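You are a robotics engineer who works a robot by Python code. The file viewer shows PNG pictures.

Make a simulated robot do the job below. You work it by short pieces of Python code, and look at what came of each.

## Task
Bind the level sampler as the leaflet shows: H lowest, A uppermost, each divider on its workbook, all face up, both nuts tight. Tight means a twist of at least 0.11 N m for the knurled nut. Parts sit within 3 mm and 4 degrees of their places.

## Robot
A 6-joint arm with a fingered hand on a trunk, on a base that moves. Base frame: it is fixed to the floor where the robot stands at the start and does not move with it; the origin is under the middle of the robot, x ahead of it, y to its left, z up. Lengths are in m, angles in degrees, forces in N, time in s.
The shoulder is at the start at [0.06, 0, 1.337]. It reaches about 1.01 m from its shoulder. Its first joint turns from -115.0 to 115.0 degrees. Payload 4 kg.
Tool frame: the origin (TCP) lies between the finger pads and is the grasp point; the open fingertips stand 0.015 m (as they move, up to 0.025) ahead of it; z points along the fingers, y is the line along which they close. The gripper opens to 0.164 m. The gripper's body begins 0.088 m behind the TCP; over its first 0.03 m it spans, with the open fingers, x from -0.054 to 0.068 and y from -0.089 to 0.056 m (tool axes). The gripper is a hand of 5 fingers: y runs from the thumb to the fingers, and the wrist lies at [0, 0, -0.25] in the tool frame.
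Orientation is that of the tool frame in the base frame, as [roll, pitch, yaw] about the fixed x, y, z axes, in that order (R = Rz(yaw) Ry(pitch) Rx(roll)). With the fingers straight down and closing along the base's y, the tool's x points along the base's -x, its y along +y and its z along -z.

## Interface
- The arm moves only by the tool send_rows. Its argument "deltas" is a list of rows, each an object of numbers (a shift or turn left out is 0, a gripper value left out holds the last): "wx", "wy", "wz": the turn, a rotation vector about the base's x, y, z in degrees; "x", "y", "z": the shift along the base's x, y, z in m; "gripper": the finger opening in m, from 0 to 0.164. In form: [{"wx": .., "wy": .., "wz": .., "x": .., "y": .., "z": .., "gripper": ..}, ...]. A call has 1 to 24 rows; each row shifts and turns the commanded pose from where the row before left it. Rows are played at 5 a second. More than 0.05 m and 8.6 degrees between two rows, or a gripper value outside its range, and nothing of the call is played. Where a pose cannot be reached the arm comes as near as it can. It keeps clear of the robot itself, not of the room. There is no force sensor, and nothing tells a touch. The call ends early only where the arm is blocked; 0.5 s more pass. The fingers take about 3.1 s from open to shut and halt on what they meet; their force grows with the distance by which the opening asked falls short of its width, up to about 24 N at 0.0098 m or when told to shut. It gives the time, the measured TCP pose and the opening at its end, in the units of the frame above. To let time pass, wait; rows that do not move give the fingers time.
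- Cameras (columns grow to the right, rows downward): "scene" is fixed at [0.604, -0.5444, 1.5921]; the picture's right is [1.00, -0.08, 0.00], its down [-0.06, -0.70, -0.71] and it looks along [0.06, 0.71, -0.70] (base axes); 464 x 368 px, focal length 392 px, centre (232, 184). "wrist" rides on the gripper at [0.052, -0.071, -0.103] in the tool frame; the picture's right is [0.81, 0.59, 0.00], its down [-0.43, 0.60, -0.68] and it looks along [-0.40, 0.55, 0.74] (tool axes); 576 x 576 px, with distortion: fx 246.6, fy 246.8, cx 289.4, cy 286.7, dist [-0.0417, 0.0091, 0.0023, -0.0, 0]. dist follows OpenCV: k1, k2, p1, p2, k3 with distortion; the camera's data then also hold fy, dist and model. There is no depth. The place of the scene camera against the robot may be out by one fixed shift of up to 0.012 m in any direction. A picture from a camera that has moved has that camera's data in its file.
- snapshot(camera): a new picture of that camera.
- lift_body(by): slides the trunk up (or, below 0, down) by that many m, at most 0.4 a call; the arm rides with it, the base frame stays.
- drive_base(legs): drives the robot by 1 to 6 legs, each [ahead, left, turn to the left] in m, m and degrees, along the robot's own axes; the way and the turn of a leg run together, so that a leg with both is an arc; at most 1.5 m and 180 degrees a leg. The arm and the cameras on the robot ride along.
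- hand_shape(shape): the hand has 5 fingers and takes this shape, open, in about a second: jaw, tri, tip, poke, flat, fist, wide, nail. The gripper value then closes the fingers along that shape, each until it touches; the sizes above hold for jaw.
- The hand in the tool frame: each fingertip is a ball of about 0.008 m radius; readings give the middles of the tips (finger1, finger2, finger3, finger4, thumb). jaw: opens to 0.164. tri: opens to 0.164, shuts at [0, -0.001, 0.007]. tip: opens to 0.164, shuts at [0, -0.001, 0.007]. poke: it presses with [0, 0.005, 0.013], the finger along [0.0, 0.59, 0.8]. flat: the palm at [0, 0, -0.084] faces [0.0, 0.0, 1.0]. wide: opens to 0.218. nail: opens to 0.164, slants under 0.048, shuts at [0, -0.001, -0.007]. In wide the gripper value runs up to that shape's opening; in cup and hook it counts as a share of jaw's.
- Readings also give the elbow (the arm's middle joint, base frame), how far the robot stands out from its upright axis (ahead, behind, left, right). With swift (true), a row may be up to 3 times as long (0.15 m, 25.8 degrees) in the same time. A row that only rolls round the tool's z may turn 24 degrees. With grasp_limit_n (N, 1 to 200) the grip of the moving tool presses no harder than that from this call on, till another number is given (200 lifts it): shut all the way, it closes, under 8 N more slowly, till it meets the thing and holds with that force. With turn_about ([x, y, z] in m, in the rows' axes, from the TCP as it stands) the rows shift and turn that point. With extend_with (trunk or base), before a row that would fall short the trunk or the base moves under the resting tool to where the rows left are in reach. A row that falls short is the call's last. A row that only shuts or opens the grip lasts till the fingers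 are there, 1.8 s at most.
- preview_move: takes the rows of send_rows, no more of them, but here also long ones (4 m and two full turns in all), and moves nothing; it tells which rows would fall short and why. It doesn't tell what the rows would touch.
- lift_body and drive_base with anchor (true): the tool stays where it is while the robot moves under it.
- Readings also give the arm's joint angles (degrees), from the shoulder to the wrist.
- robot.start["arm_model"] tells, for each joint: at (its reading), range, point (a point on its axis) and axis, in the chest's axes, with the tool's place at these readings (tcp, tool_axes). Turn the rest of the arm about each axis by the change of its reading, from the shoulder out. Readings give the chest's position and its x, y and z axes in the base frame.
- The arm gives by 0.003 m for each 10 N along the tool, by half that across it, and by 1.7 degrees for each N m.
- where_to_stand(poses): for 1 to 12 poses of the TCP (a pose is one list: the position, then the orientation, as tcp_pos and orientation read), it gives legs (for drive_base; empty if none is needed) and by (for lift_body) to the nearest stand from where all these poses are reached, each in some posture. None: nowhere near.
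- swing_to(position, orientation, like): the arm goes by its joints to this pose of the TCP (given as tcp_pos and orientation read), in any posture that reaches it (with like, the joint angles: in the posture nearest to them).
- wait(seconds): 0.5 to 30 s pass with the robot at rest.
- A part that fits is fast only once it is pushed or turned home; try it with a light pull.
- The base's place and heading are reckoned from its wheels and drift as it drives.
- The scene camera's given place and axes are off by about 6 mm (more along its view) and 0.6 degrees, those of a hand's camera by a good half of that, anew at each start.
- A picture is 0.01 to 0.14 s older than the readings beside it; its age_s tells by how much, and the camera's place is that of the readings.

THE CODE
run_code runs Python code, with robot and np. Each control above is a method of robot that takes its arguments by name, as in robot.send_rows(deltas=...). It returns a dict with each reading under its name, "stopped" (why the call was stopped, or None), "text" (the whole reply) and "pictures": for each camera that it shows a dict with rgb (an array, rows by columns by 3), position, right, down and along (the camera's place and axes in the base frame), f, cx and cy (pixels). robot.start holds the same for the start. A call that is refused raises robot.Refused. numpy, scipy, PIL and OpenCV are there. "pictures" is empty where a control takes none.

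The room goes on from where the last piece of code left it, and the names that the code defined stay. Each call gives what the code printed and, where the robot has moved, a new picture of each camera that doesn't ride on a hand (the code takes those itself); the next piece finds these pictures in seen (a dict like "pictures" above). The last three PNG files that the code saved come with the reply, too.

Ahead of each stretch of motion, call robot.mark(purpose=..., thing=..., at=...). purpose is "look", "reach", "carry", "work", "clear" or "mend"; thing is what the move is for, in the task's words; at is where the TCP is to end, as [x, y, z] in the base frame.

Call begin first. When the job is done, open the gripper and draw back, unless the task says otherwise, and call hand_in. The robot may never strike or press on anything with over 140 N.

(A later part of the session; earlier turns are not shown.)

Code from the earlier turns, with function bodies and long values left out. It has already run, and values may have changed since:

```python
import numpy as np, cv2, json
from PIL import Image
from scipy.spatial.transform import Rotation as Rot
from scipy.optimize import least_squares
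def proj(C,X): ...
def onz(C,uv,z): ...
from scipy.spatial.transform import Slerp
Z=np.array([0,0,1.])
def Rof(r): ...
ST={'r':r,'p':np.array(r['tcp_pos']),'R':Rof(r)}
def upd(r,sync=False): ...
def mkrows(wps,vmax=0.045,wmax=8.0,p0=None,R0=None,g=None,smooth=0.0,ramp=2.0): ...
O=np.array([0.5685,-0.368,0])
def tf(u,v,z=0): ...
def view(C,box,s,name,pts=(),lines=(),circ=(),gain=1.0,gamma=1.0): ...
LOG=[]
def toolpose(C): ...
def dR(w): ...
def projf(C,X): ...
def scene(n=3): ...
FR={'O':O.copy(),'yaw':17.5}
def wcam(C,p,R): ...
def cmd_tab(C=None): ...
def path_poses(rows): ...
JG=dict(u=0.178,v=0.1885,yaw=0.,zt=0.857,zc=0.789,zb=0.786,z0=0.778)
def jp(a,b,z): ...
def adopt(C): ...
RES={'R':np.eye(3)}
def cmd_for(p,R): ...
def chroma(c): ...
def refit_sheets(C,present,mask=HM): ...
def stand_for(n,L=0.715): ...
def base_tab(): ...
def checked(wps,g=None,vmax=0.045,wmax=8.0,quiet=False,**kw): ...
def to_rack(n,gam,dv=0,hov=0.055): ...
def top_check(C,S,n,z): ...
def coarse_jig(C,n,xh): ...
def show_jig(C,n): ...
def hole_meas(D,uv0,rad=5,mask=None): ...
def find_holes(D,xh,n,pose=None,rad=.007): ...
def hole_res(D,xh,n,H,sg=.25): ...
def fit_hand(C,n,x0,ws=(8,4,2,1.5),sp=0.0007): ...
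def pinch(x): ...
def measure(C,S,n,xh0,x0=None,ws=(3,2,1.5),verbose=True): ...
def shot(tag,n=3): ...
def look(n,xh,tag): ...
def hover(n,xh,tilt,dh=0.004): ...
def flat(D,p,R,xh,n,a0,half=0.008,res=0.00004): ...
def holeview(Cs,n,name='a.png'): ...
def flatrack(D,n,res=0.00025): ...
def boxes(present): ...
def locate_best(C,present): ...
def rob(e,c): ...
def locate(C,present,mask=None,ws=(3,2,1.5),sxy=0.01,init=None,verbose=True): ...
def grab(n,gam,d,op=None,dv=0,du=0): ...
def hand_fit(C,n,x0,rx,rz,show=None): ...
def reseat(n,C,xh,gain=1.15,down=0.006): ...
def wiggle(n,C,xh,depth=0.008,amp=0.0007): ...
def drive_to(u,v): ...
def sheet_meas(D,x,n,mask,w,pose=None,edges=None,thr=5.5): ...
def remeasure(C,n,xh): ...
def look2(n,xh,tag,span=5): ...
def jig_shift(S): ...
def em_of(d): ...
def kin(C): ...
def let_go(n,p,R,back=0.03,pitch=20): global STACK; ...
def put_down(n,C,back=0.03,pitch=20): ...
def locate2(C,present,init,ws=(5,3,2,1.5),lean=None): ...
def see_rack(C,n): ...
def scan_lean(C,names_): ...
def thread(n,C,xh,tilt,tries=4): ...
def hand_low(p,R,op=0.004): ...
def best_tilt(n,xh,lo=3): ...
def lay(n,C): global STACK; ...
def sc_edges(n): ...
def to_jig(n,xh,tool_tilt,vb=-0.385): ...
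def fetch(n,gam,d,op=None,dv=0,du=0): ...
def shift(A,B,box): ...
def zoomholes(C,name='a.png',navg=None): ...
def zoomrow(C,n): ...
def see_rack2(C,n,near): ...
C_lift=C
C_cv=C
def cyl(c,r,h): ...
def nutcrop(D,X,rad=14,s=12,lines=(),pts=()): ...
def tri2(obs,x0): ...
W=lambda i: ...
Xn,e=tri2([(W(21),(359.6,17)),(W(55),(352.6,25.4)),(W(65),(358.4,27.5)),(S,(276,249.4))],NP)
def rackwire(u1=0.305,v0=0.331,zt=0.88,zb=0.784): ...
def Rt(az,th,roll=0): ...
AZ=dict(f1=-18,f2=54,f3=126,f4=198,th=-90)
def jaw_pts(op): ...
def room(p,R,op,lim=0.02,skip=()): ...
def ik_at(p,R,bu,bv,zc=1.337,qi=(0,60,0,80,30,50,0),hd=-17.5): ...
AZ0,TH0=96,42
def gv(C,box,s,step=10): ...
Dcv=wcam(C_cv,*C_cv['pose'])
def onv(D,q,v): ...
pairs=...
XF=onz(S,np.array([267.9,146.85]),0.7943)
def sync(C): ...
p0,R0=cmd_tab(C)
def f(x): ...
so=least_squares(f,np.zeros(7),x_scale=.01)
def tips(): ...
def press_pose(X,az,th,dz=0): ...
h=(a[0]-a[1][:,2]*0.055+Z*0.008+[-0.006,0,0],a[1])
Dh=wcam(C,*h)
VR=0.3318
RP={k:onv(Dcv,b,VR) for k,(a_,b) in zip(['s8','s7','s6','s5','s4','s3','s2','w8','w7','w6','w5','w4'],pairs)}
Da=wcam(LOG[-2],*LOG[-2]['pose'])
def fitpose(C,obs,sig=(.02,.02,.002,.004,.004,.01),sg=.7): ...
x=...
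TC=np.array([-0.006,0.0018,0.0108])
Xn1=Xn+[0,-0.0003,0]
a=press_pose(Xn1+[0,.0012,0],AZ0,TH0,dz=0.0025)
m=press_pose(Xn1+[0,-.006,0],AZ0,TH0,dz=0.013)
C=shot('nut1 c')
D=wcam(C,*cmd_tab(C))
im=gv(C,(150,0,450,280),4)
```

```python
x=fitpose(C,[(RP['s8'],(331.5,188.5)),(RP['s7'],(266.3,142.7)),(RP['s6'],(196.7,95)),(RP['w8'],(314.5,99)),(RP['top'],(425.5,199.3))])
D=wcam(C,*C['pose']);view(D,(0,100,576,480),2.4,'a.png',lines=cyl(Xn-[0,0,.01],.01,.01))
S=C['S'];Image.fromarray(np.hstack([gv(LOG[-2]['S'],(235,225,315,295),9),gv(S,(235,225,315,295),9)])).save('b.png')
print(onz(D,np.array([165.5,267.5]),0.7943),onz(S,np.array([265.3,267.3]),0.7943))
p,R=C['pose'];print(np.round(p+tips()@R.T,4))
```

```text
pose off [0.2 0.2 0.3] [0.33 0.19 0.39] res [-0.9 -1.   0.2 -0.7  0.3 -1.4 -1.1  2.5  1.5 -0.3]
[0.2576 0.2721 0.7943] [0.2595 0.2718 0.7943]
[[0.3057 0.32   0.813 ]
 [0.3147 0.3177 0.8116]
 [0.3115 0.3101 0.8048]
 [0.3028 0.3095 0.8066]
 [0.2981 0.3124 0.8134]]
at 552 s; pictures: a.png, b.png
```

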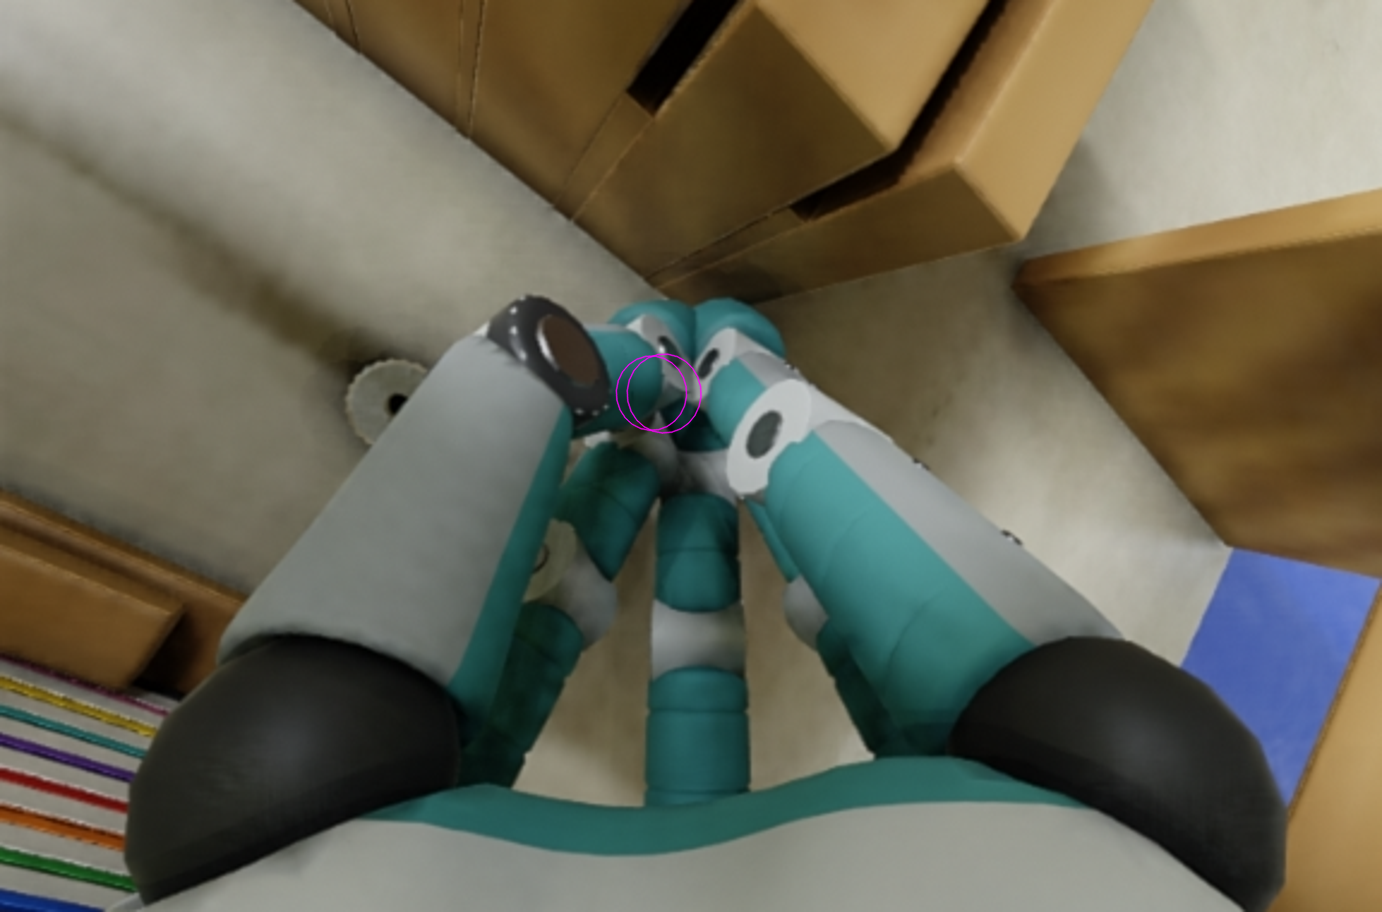

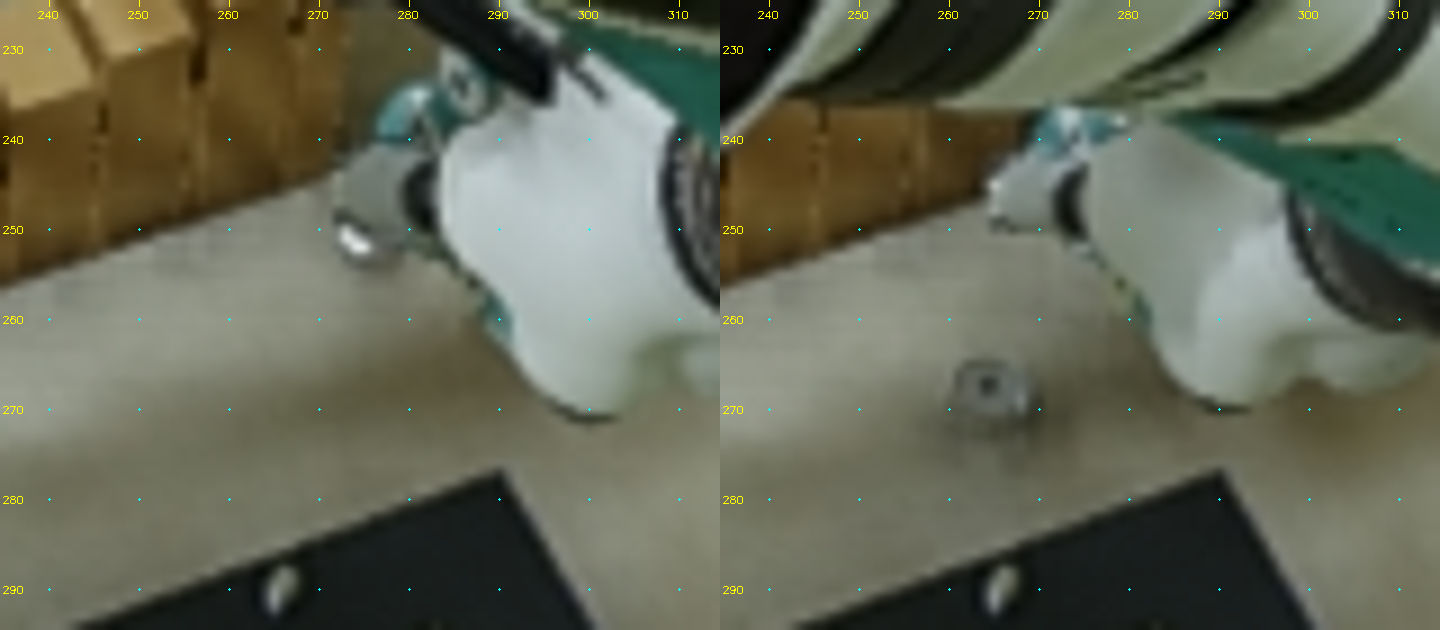

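```python
DT=wcam(C,np.zeros(3),np.eye(3));T=tips();circ=[(t,0.008) for t in T]
for nm,i in(('th',4),('f1',0)):
    e=np.array([np.cos(np.radians(AZ[nm])),np.sin(np.radians(AZ[nm])),0]);r=0.008
    circ+=[(e*(r+.0145)-Z*.011,.0095),(e*(r+.032)-Z*.04,.0115),(e*.047-Z*.09,.012)]
view(DT,(60,170,520,480),3,'a.png',circ=circ)
Xn2=onz(D,np.array([165.8,268.3]),0.7943)
Image.fromarray(np.hstack([view(D,(135,238,195,298),12,None,lines=L) for L in((),cyl(Xn2-[0,0,.01],.01,.01)[1:]+cyl(Xn2,.0025,0)[:1])])).save('b.png')
print(Xn2)
best=[]
for az in range(150,400,3):
    o=room(np.array([0.2585,0.272,0.7995]),Rt(az,0),0.028,.05,('table',));best.append((min(x[1] for x in o.values()),az))
best.sort(reverse=True)
for b in best[:6]: print(b,room(np.array([0.2585,0.272,0.7995]),Rt(b[1],0),0.028,.02,('table',)))
```

```text
[0.2579 0.2718 0.7943]
(3.8, 342) {'rack': ('f4', 3.8), 'rack2': ('f3', 3.8), 'rack3': ('f3', 11.9), 'stack': ('f1', 5.5), 'jig': ('f1', 15.0), 'fence': ('f1', 11.9)}
(3.8, 270) {'rack': ('f3', 3.8), 'rack2': ('f2', 3.8), 'rack3': ('f2', 11.9), 'stack': ('th', 5.5), 'jig': ('th', 15.0), 'fence': ('th', 11.9)}
(3.8, 198) {'rack': ('f2', 3.8), 'rack2': ('f1', 3.8), 'rack3': ('f1', 11.9), 'stack': ('f4', 5.5), 'jig': ('f4', 15.0), 'fence': ('f4', 11.9)}
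(2.2, 345) {'rack': ('f4', 2.2), 'rack2': ('f3', 5.5), 'rack3': ('f3', 11.5), 'stack': ('f1', 5.6), 'jig': ('f1', 15.0), 'fence': ('f1', 12.3)}
(2.2, 339) {'rack': ('body', 4.6), 'rack2': ('f3', 2.2), 'rack3': ('f3', 12.8), 'stack': ('f1', 5.6), 'jig': ('f1', 15.0), 'fence': ('f1', 11.7)}
(2.2, 273) {'rack': ('f3', 2.2), 'rack2': ('f2', 5.5), 'rack3': ('f2', 11.5), 'stack': ('th', 5.6), 'jig': ('th', 15.0), 'fence': ('th', 12.3)}
at 552 s; pictures: a.png, b.png
```

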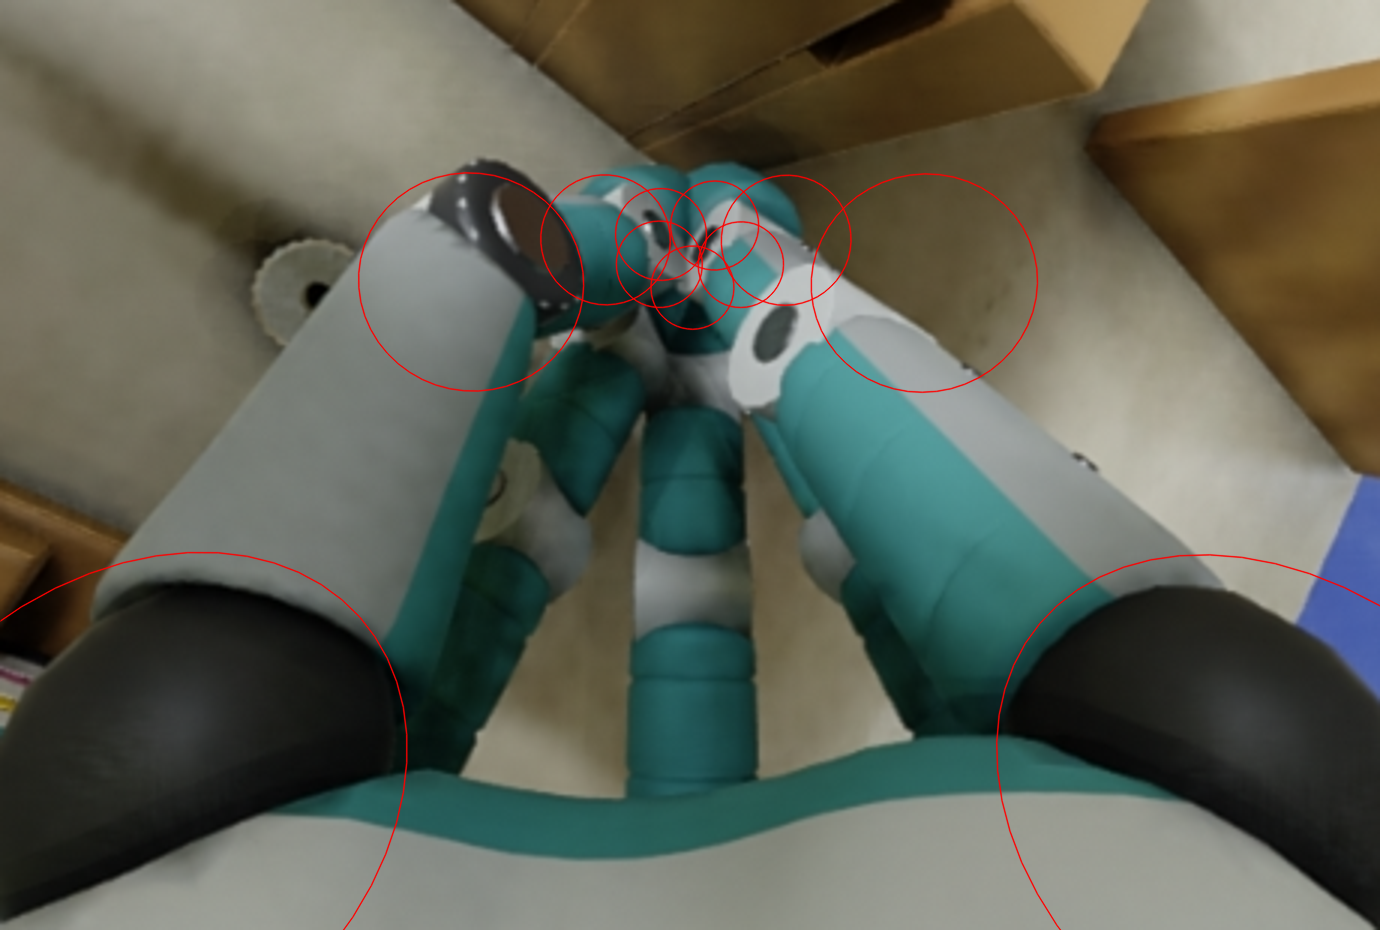

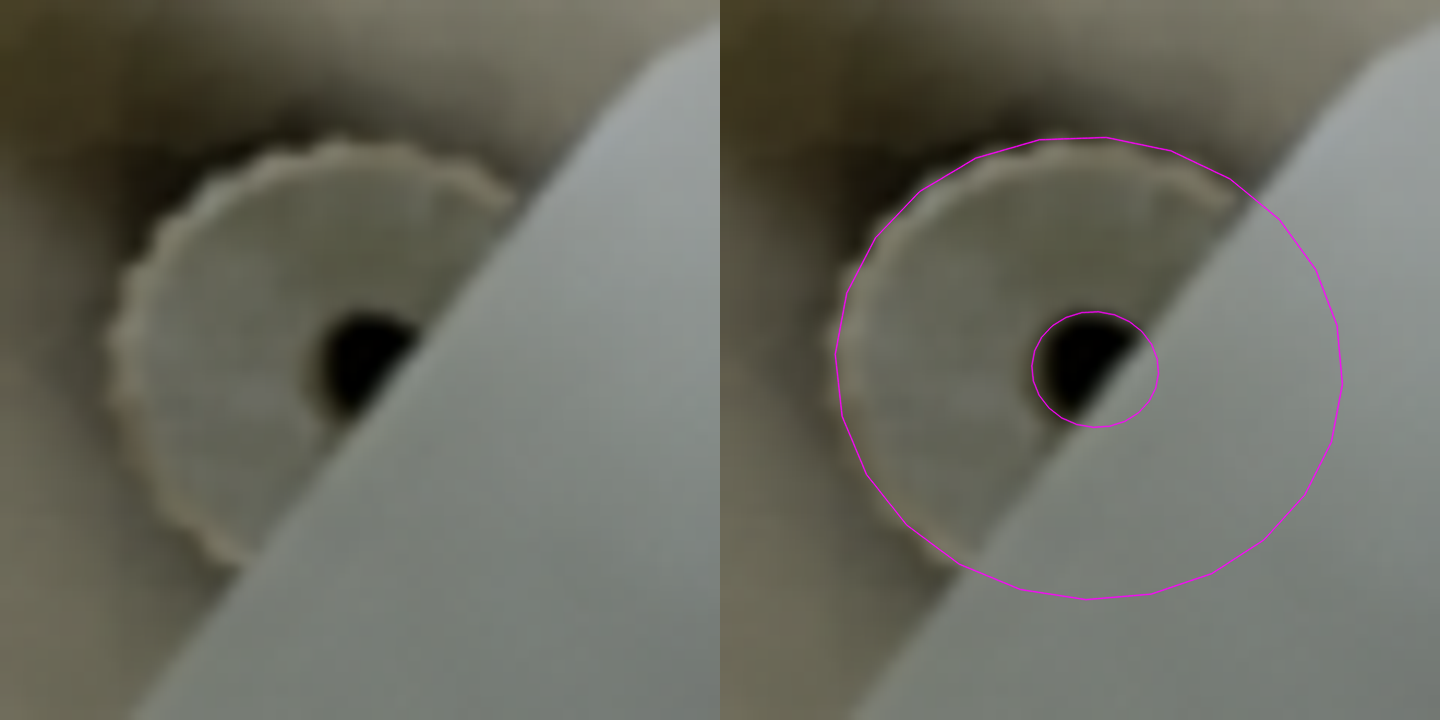

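```python
ims=[]
for l in (C_cv,LOG[-3],LOG[-1],C_lift):
    DT=wcam(l,np.zeros(3),np.eye(3));T=np.array(l['r']['fingertips'])
    ims.append(view(DT,(230,200,370,310),5,None,circ=[(t,0.008) for t in T if abs(t[0])<.05],gamma=.8))
Image.fromarray(np.vstack([np.hstack(ims[:2]),np.hstack(ims[2:])])).save('a.png')
st=robot.start['pictures']['wrist'] if 'wrist' in robot.start.get('pictures',{}) else None
print(robot.start['pictures'].keys())
if st is not None:
    DT=wcam(st,np.zeros(3),np.eye(3));view(DT,(0,0,576,576),2,'b.png',circ=[(t,0.008) for t in np.array(robot.start['fingertips'])])
```

```text
dict_keys(['scene', 'wrist'])
at 552 s; pictures: a.png, b.png
```

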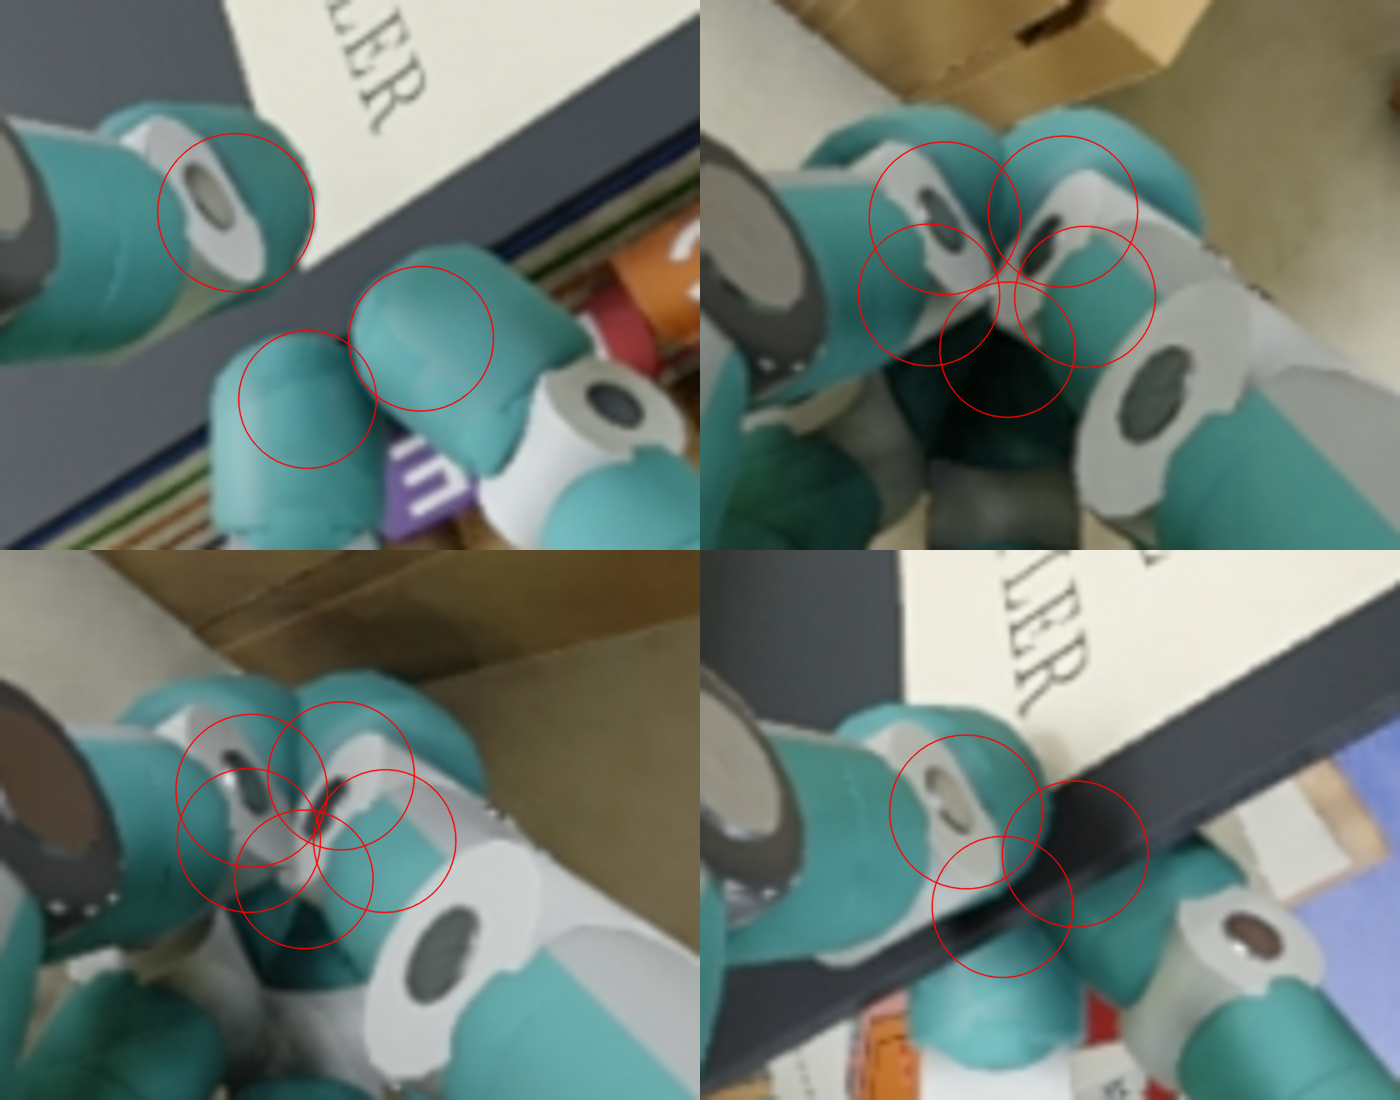

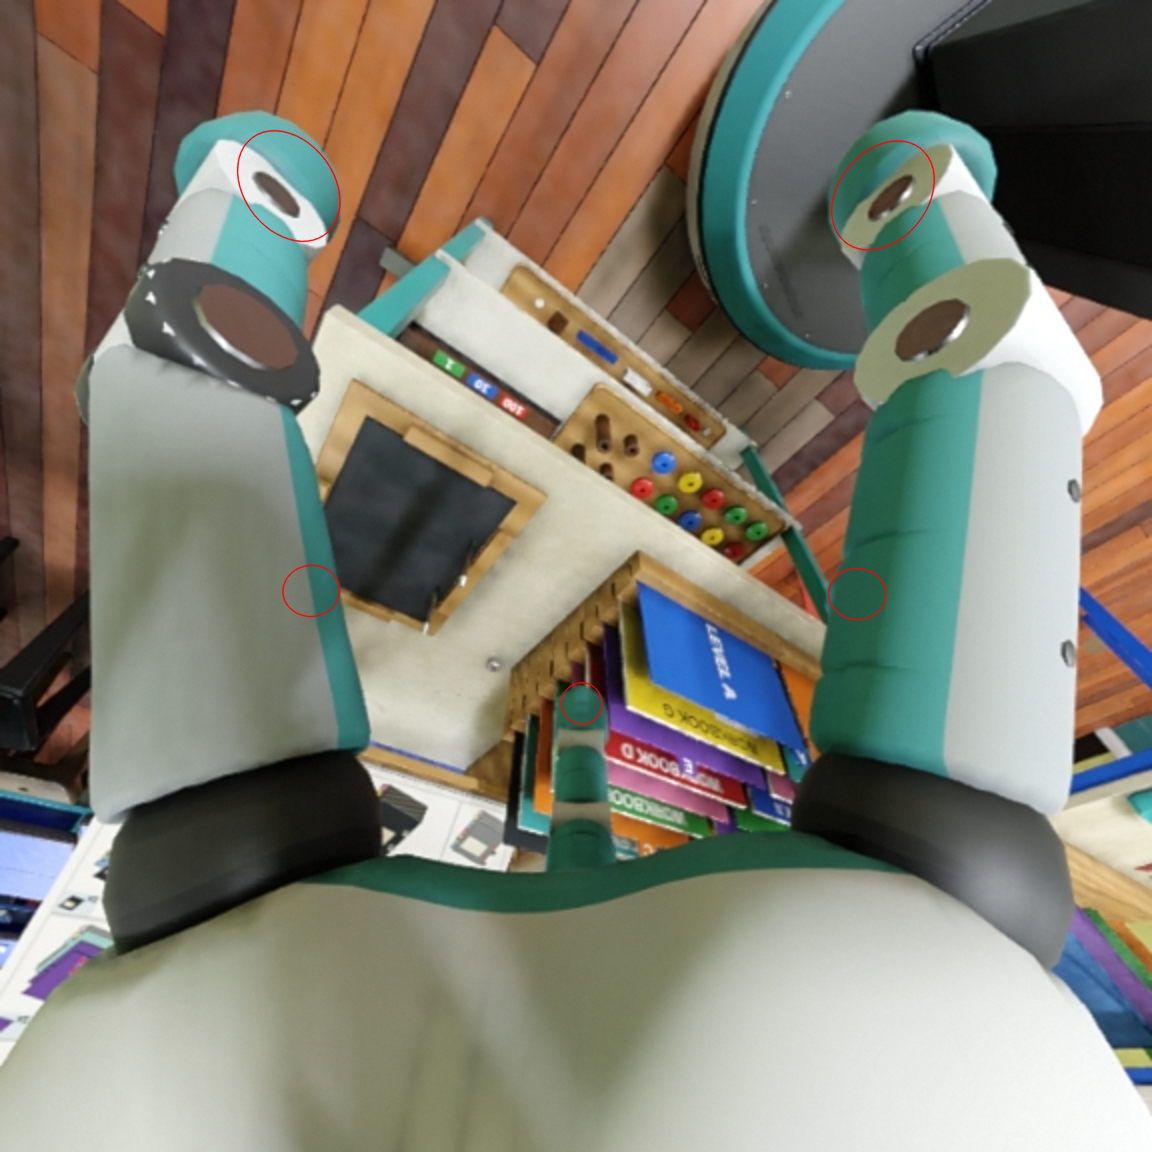

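```python
adopt(C);RES['R']=np.eye(3);Xn2=np.array([0.2582,0.2718,0.7943])
robot.mark(purpose='reach',thing='knurled nut (near)',at=tf(Xn2[0],Xn2[1],0.80).tolist())
p,R=C['pose'];Rg=Rt(198,0);sl=Slerp([0,1],Rot.from_matrix([R,Rg]))
w=[(p+[-0.004,-0.018,0.035],sl(0.15).as_matrix()),(np.array([0.275,0.272,0.885]),sl(0.7).as_matrix()),(np.r_[Xn2[:2],0.882],Rg)]
def path_room(w,op,**kw):
    rows,_,_=mkrows([cmd_for(*x[:2])+tuple(x[2:]) for x in w],**kw);o={}
    for p,R in path_poses(rows):
        for k,v in room(p,R,op,.02,('table',)).items():
            if v[1]<o.get(k,('',99))[1]: o[k]=v
    return o
print(path_room(w,0.012,vmax=0.02,wmax=7))
checked([cmd_for(*x) for x in w],g=0.03,vmax=0.02,wmax=7,quiet=True)
C=shot('nut1 d');C['S']=scene();print(tips(),ST['r']['opening'],ST['r']['joint angles'],np.round(np.degrees(Rot.from_matrix(Rof(ST['r'])@ST['R'].T).as_rotvec()),2))
view(wcam(C,*cmd_tab(C)),(150,100,450,350),4,'a.png',lines=cyl(Xn2-[0,0,.01],.01,.01)+rackwire(.3065,.3318,.8855),pts=[np.array(list(RP.values()))]);
```

```text
{'rack': ('f1', 3.2), 'stack': ('f4', 8.4), 'ledge': ('body', 11.4), 'leaf0': ('body', 19.1)}
[[ 0.0213 -0.0067  0.0072]
 [ 0.0146  0.0178  0.0067]
 [-0.0135  0.0188  0.0058]
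 [-0.021  -0.007   0.0059]
 [ 0.0002 -0.0234  0.0064]] 0.0301 [-42.5, 67.1, 0.0, 77.9, 0.3, 34.6, 6.2] [ 0.2  -0.1   0.04]
at 554 s; pictures: scene, a.png
```

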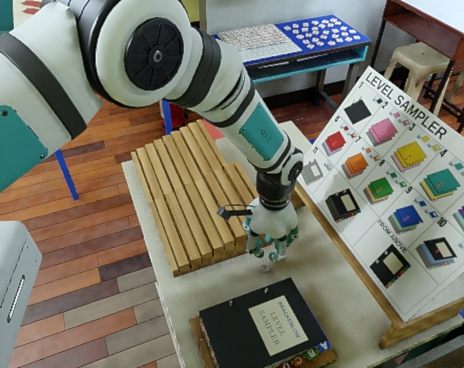

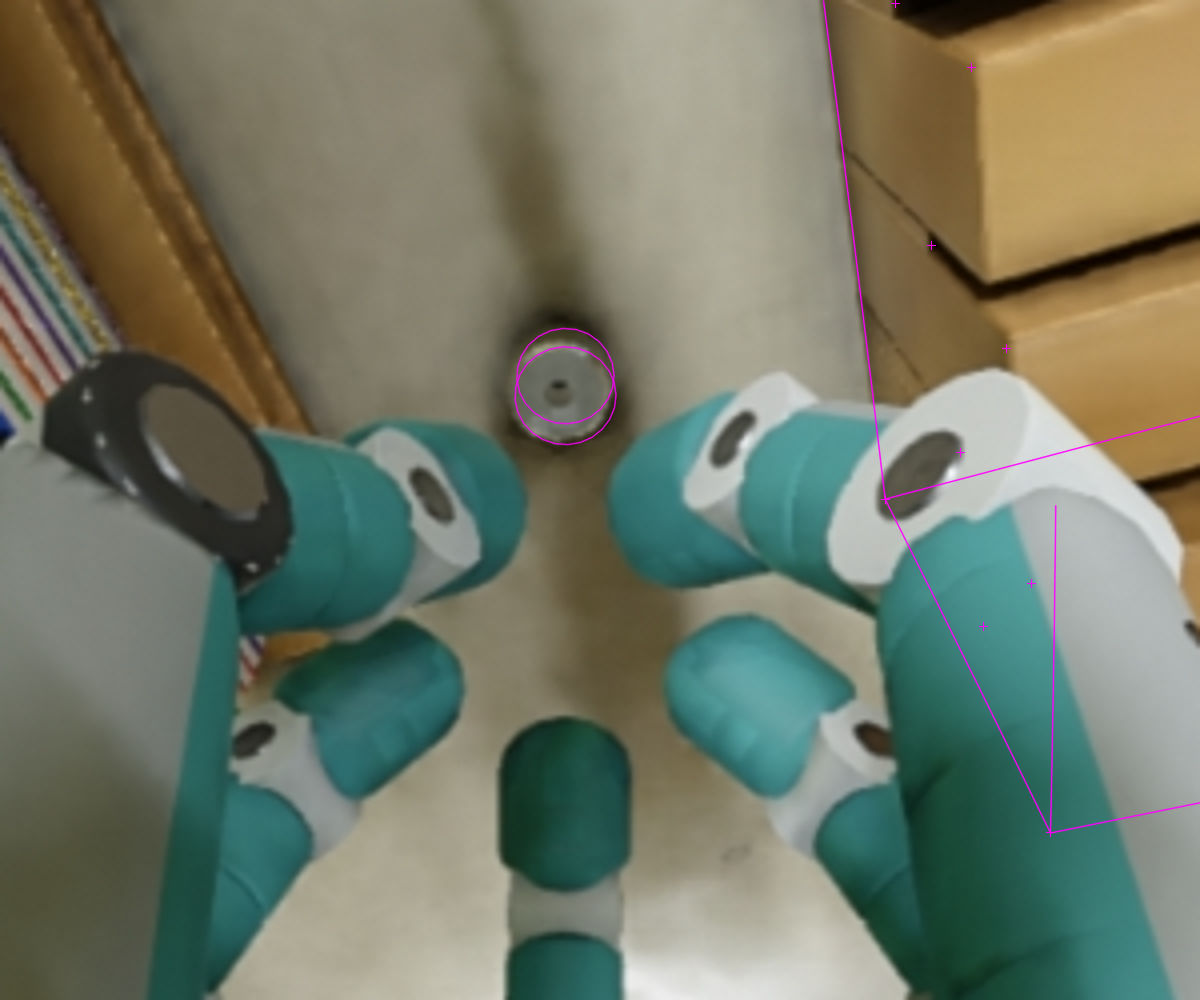

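```python
def nutview(D,X,name='a.png',rad=24,extra=()):
    c=np.round(proj(D,X[None])[0]).astype(int);box=(c[0]-rad,c[1]-rad,c[0]+rad,c[1]+rad);s=700//(2*rad)
    a=gv(D,box,s,5);b=view(D,box,s,None,lines=cyl(X-[0,0,.01],.01,.01)+cyl(X,.0025,0)[:1]+list(extra))
    im=np.hstack([a,b])
    if name: Image.fromarray(im).save(name)
    return im
D=wcam(C,*cmd_tab(C));X=onz(D,np.array([289.5,197.7]),0.7943);print(X-Xn2);nutview(D,X);
```

```text
[-0.0012 -0.0008  0.    ]
at 554 s; pictures: a.png
```

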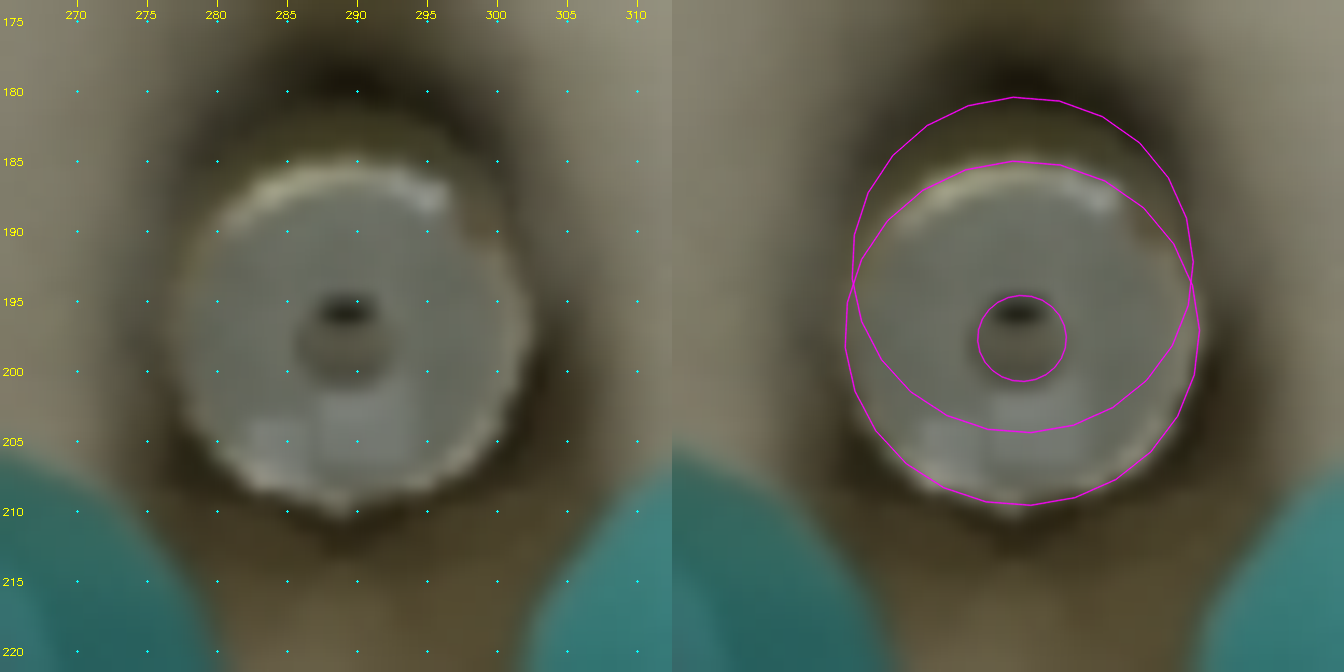

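```python
X=onz(D,np.array([289.3,198.0]),0.7943);p,R=cmd_tab(C);C['pose']=(p+Xn2-X,R);adopt(C);RES['R']=np.eye(3)
checked([cmd_for(np.r_[Xn2[:2],0.85],Rg),cmd_for(np.r_[Xn2[:2],0.816],Rg)+(0.6,)],vmax=0.018,quiet=True)
C_d=C;C=shot('nut1 e');C['S']=scene();D=wcam(C,*cmd_tab(C));print(np.round((np.array(ST['r']['tcp_pos'])-ST['p'])*1e3,1))
nutview(D,Xn2,rad=32);view(D,(0,0,576,576),2,'b.png',lines=rackwire(.3065,.3318,.8855),pts=[np.array(list(RP.values()))]);
```

```text
[-1.   0.6  1. ]
at 556 s; pictures: scene, a.png, b.png
```

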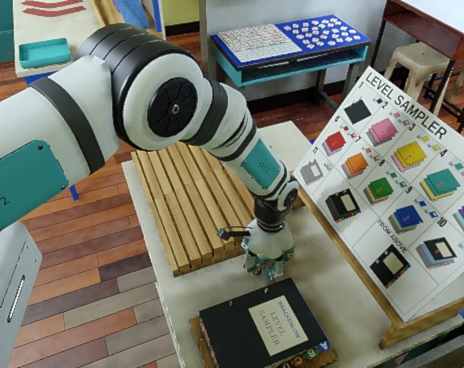

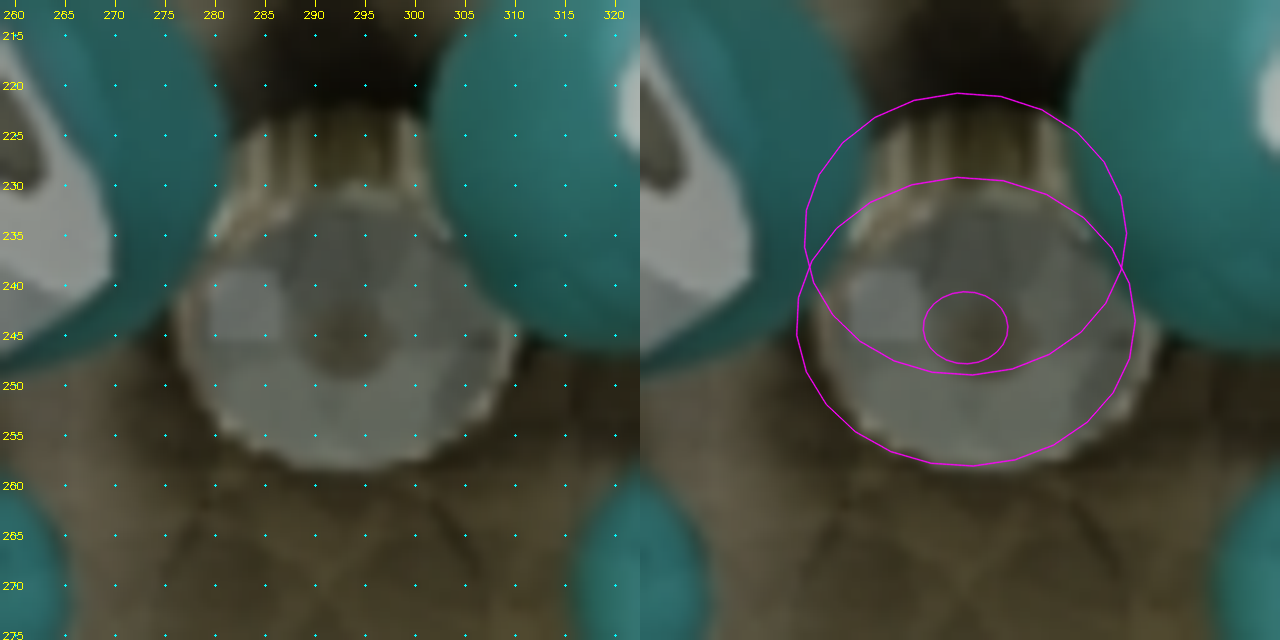

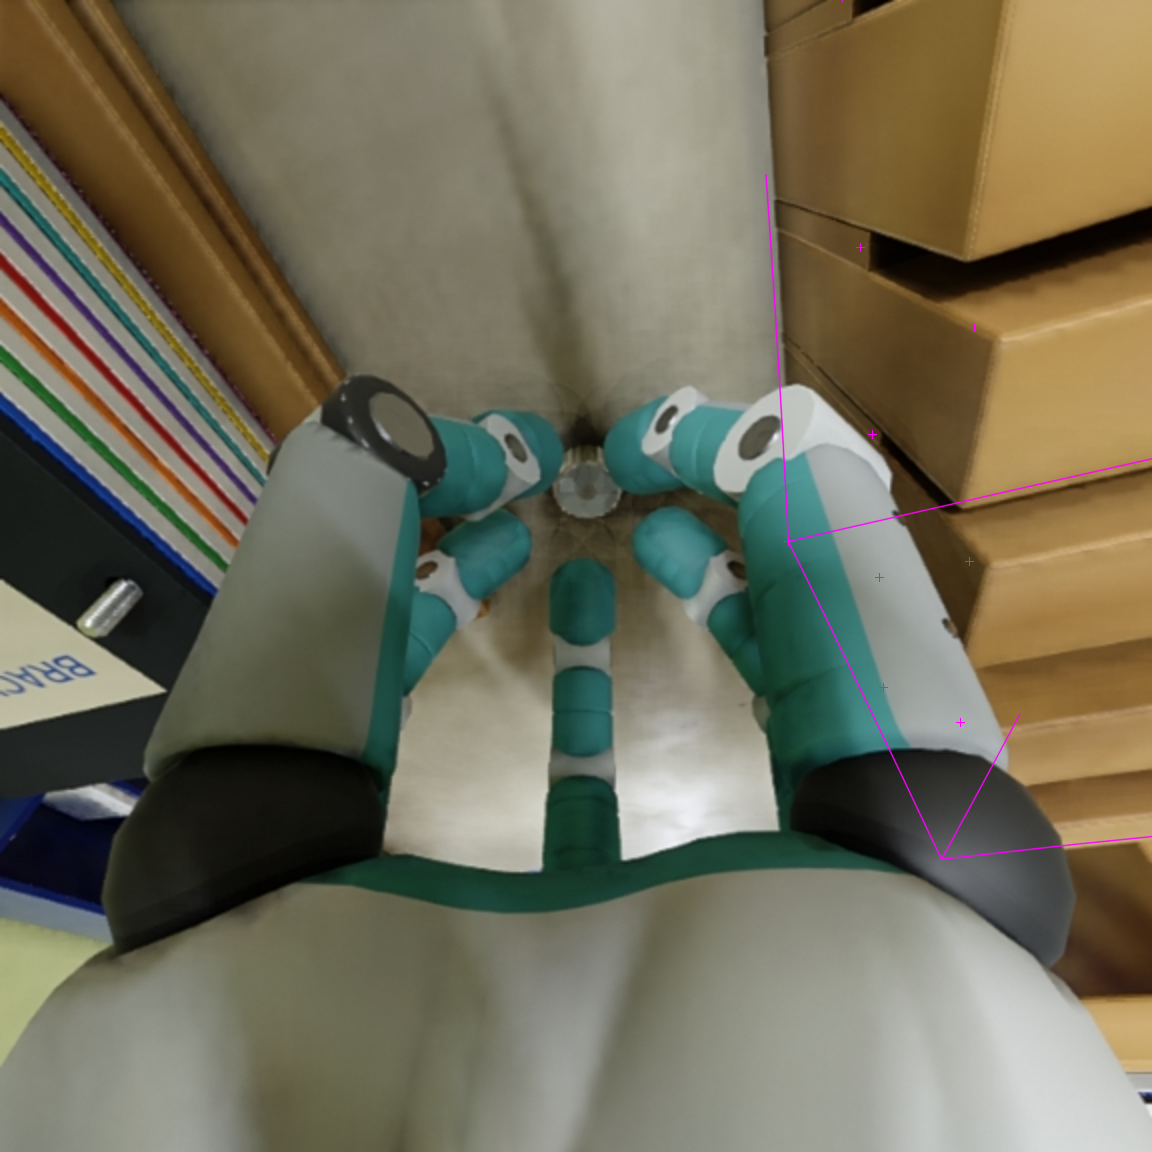

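```python
X=onz(D,np.array([293.4,244.6]),0.7943);print(X-Xn2);p,R=cmd_tab(C);C['pose']=(p+Xn2-X,R);adopt(C);RES['R']=np.eye(3)
checked([cmd_for(np.r_[Xn2[:2],0.8005],Rg)],vmax=0.006,quiet=True)
C=shot('nut1 f');C['S']=scene();D=wcam(C,*cmd_tab(C));print(np.round((np.array(ST['r']['tcp_pos'])-ST['p'])*1e3,1),tips())
nutview(D,Xn2,rad=40);
```

```text
[0.0006 0.0013 0.    ]
[-1.   1.2  0.2] [[ 0.0213 -0.0067  0.0072]
 [ 0.0146  0.0178  0.0067]
 [-0.0135  0.0188  0.0058]
 [-0.021  -0.007   0.0059]
 [ 0.0002 -0.0234  0.0064]]
at 557 s; pictures: scene, a.png
```

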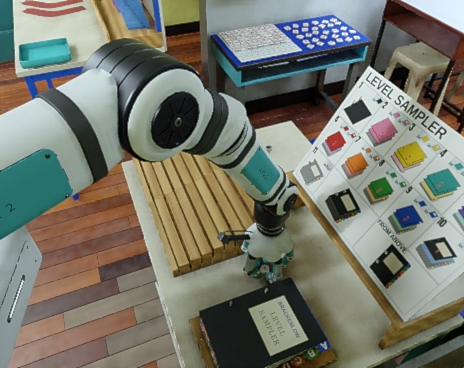

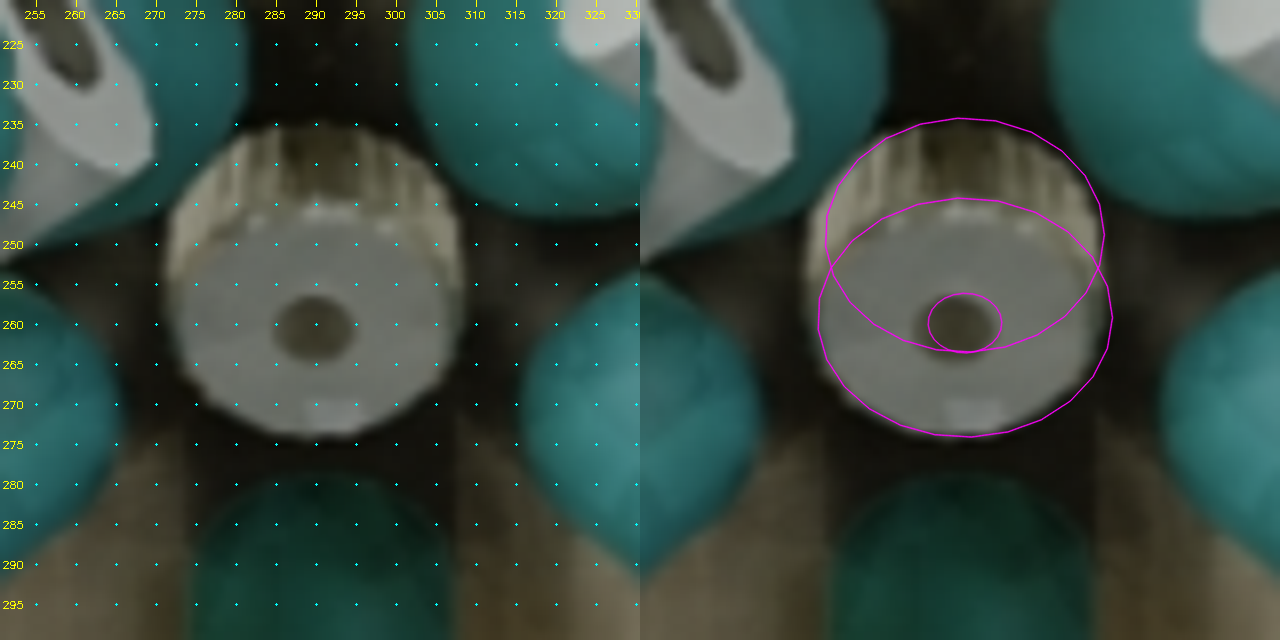

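```python
checked([cmd_for(np.r_[Xn2[:2]+[0,-.0003],0.7988],Rg)],vmax=0.003,quiet=True)
C1=shot('nut1 g');print(np.round((np.array(ST['r']['tcp_pos'])-ST['p'])*1e3,1),tips())
r=upd(robot.send_rows(deltas=[{'gripper':0.012}],grasp_limit_n=10));print(r['opening'],tips(),np.round((np.array(ST['r']['tcp_pos'])-ST['p'])*1e3,1))
C=shot('nut1 h');D=wcam(C,*cmd_tab(C))
Image.fromarray(np.vstack([nutview(wcam(C1,*cmd_tab(C1)),Xn2,None,rad=44),nutview(D,Xn2,None,rad=44)])).save('a.png')
```

```text
[-0.9  1.3  1.5] [[ 0.0213 -0.0067  0.0072]
 [ 0.0146  0.0178  0.0067]
 [-0.0135  0.0188  0.0058]
 [-0.021  -0.007   0.0059]
 [ 0.0002 -0.0234  0.0064]]
0.0173 [[ 0.0137 -0.0046  0.0064]
 [ 0.0089  0.012   0.0057]
 [-0.0092  0.0116  0.0063]
 [-0.0144 -0.0051  0.005 ]
 [-0.0003 -0.0152  0.0063]] [-0.8  1.4  0.9]
at 559 s; pictures: scene, a.png
```

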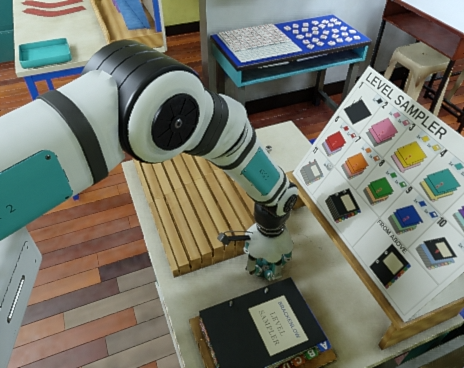

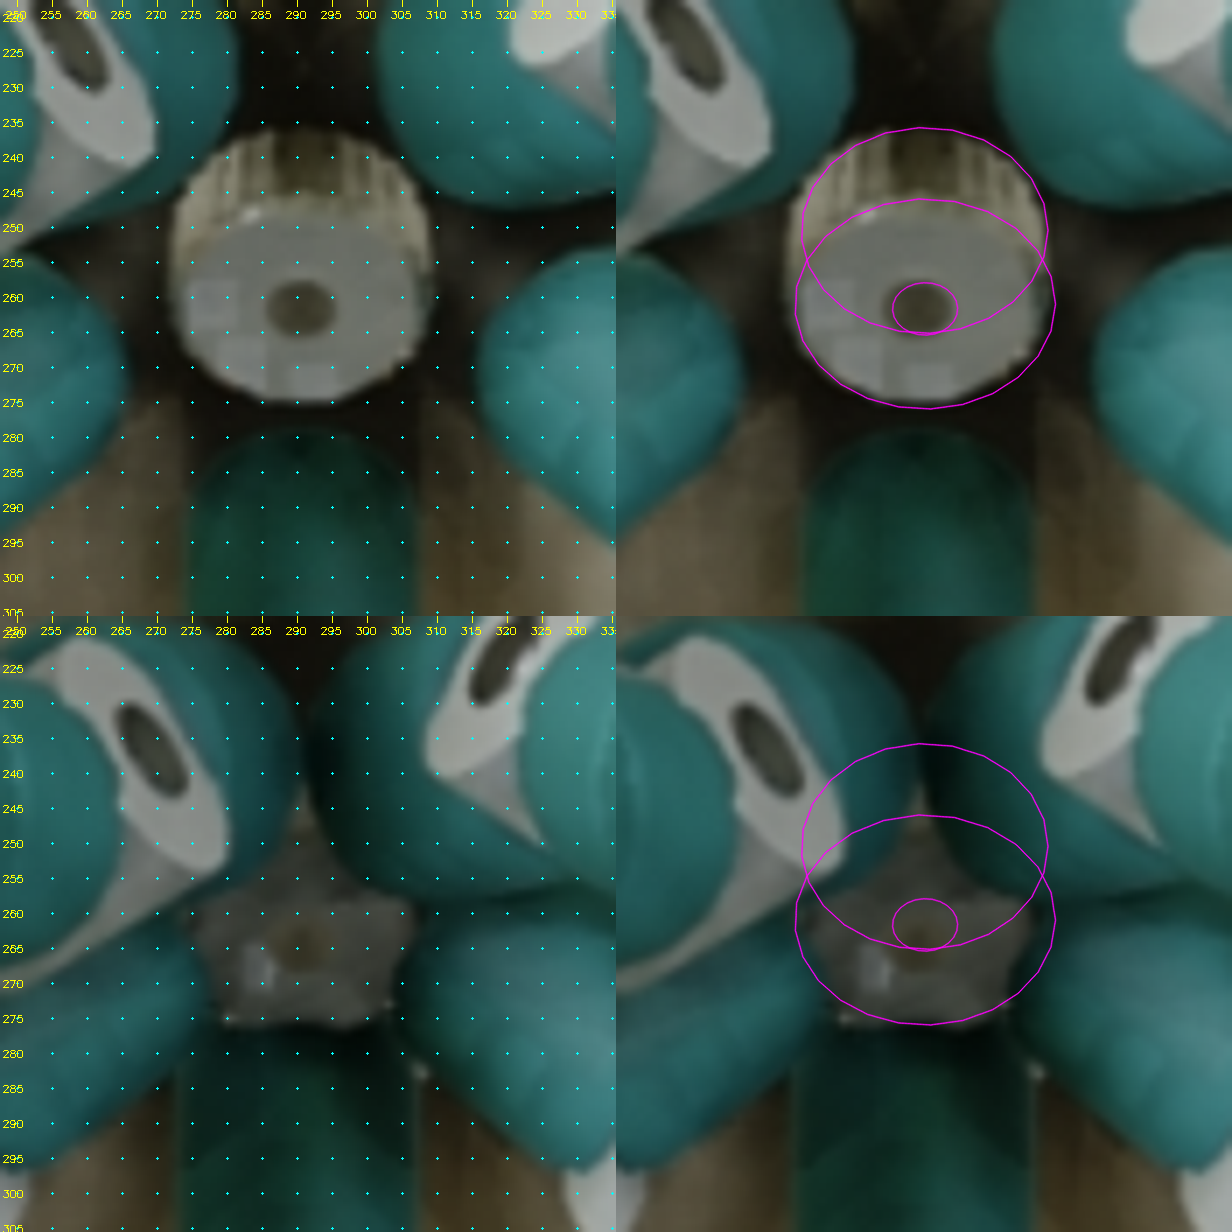

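```python
robot.mark(purpose='carry',thing='knurled nut (near)',at=tf(*jp(-.04,0,0.875)[0]).tolist())
checked([cmd_for(np.r_[Xn2[:2],0.815],Rg)+(0.5,),cmd_for(np.r_[Xn2[:2],0.885],Rg)],vmax=0.016,quiet=True)
C=shot('nut1 i');C['S']=scene();D=wcam(C,*cmd_tab(C));print(ST['r']['opening'],tips())
Image.fromarray(np.hstack([view(C,(240,200,340,320),7,None,gamma=.6),view(C['S'],(240,215,290,275),14,None)])).save('a.png')
```

```text
0.0176 [[ 0.0137 -0.0046  0.0064]
 [ 0.0089  0.012   0.0057]
 [-0.0086  0.0119  0.005 ]
 [-0.0144 -0.0051  0.005 ]
 [-0.0003 -0.0152  0.0063]]
at 562 s; pictures: scene, a.png
```

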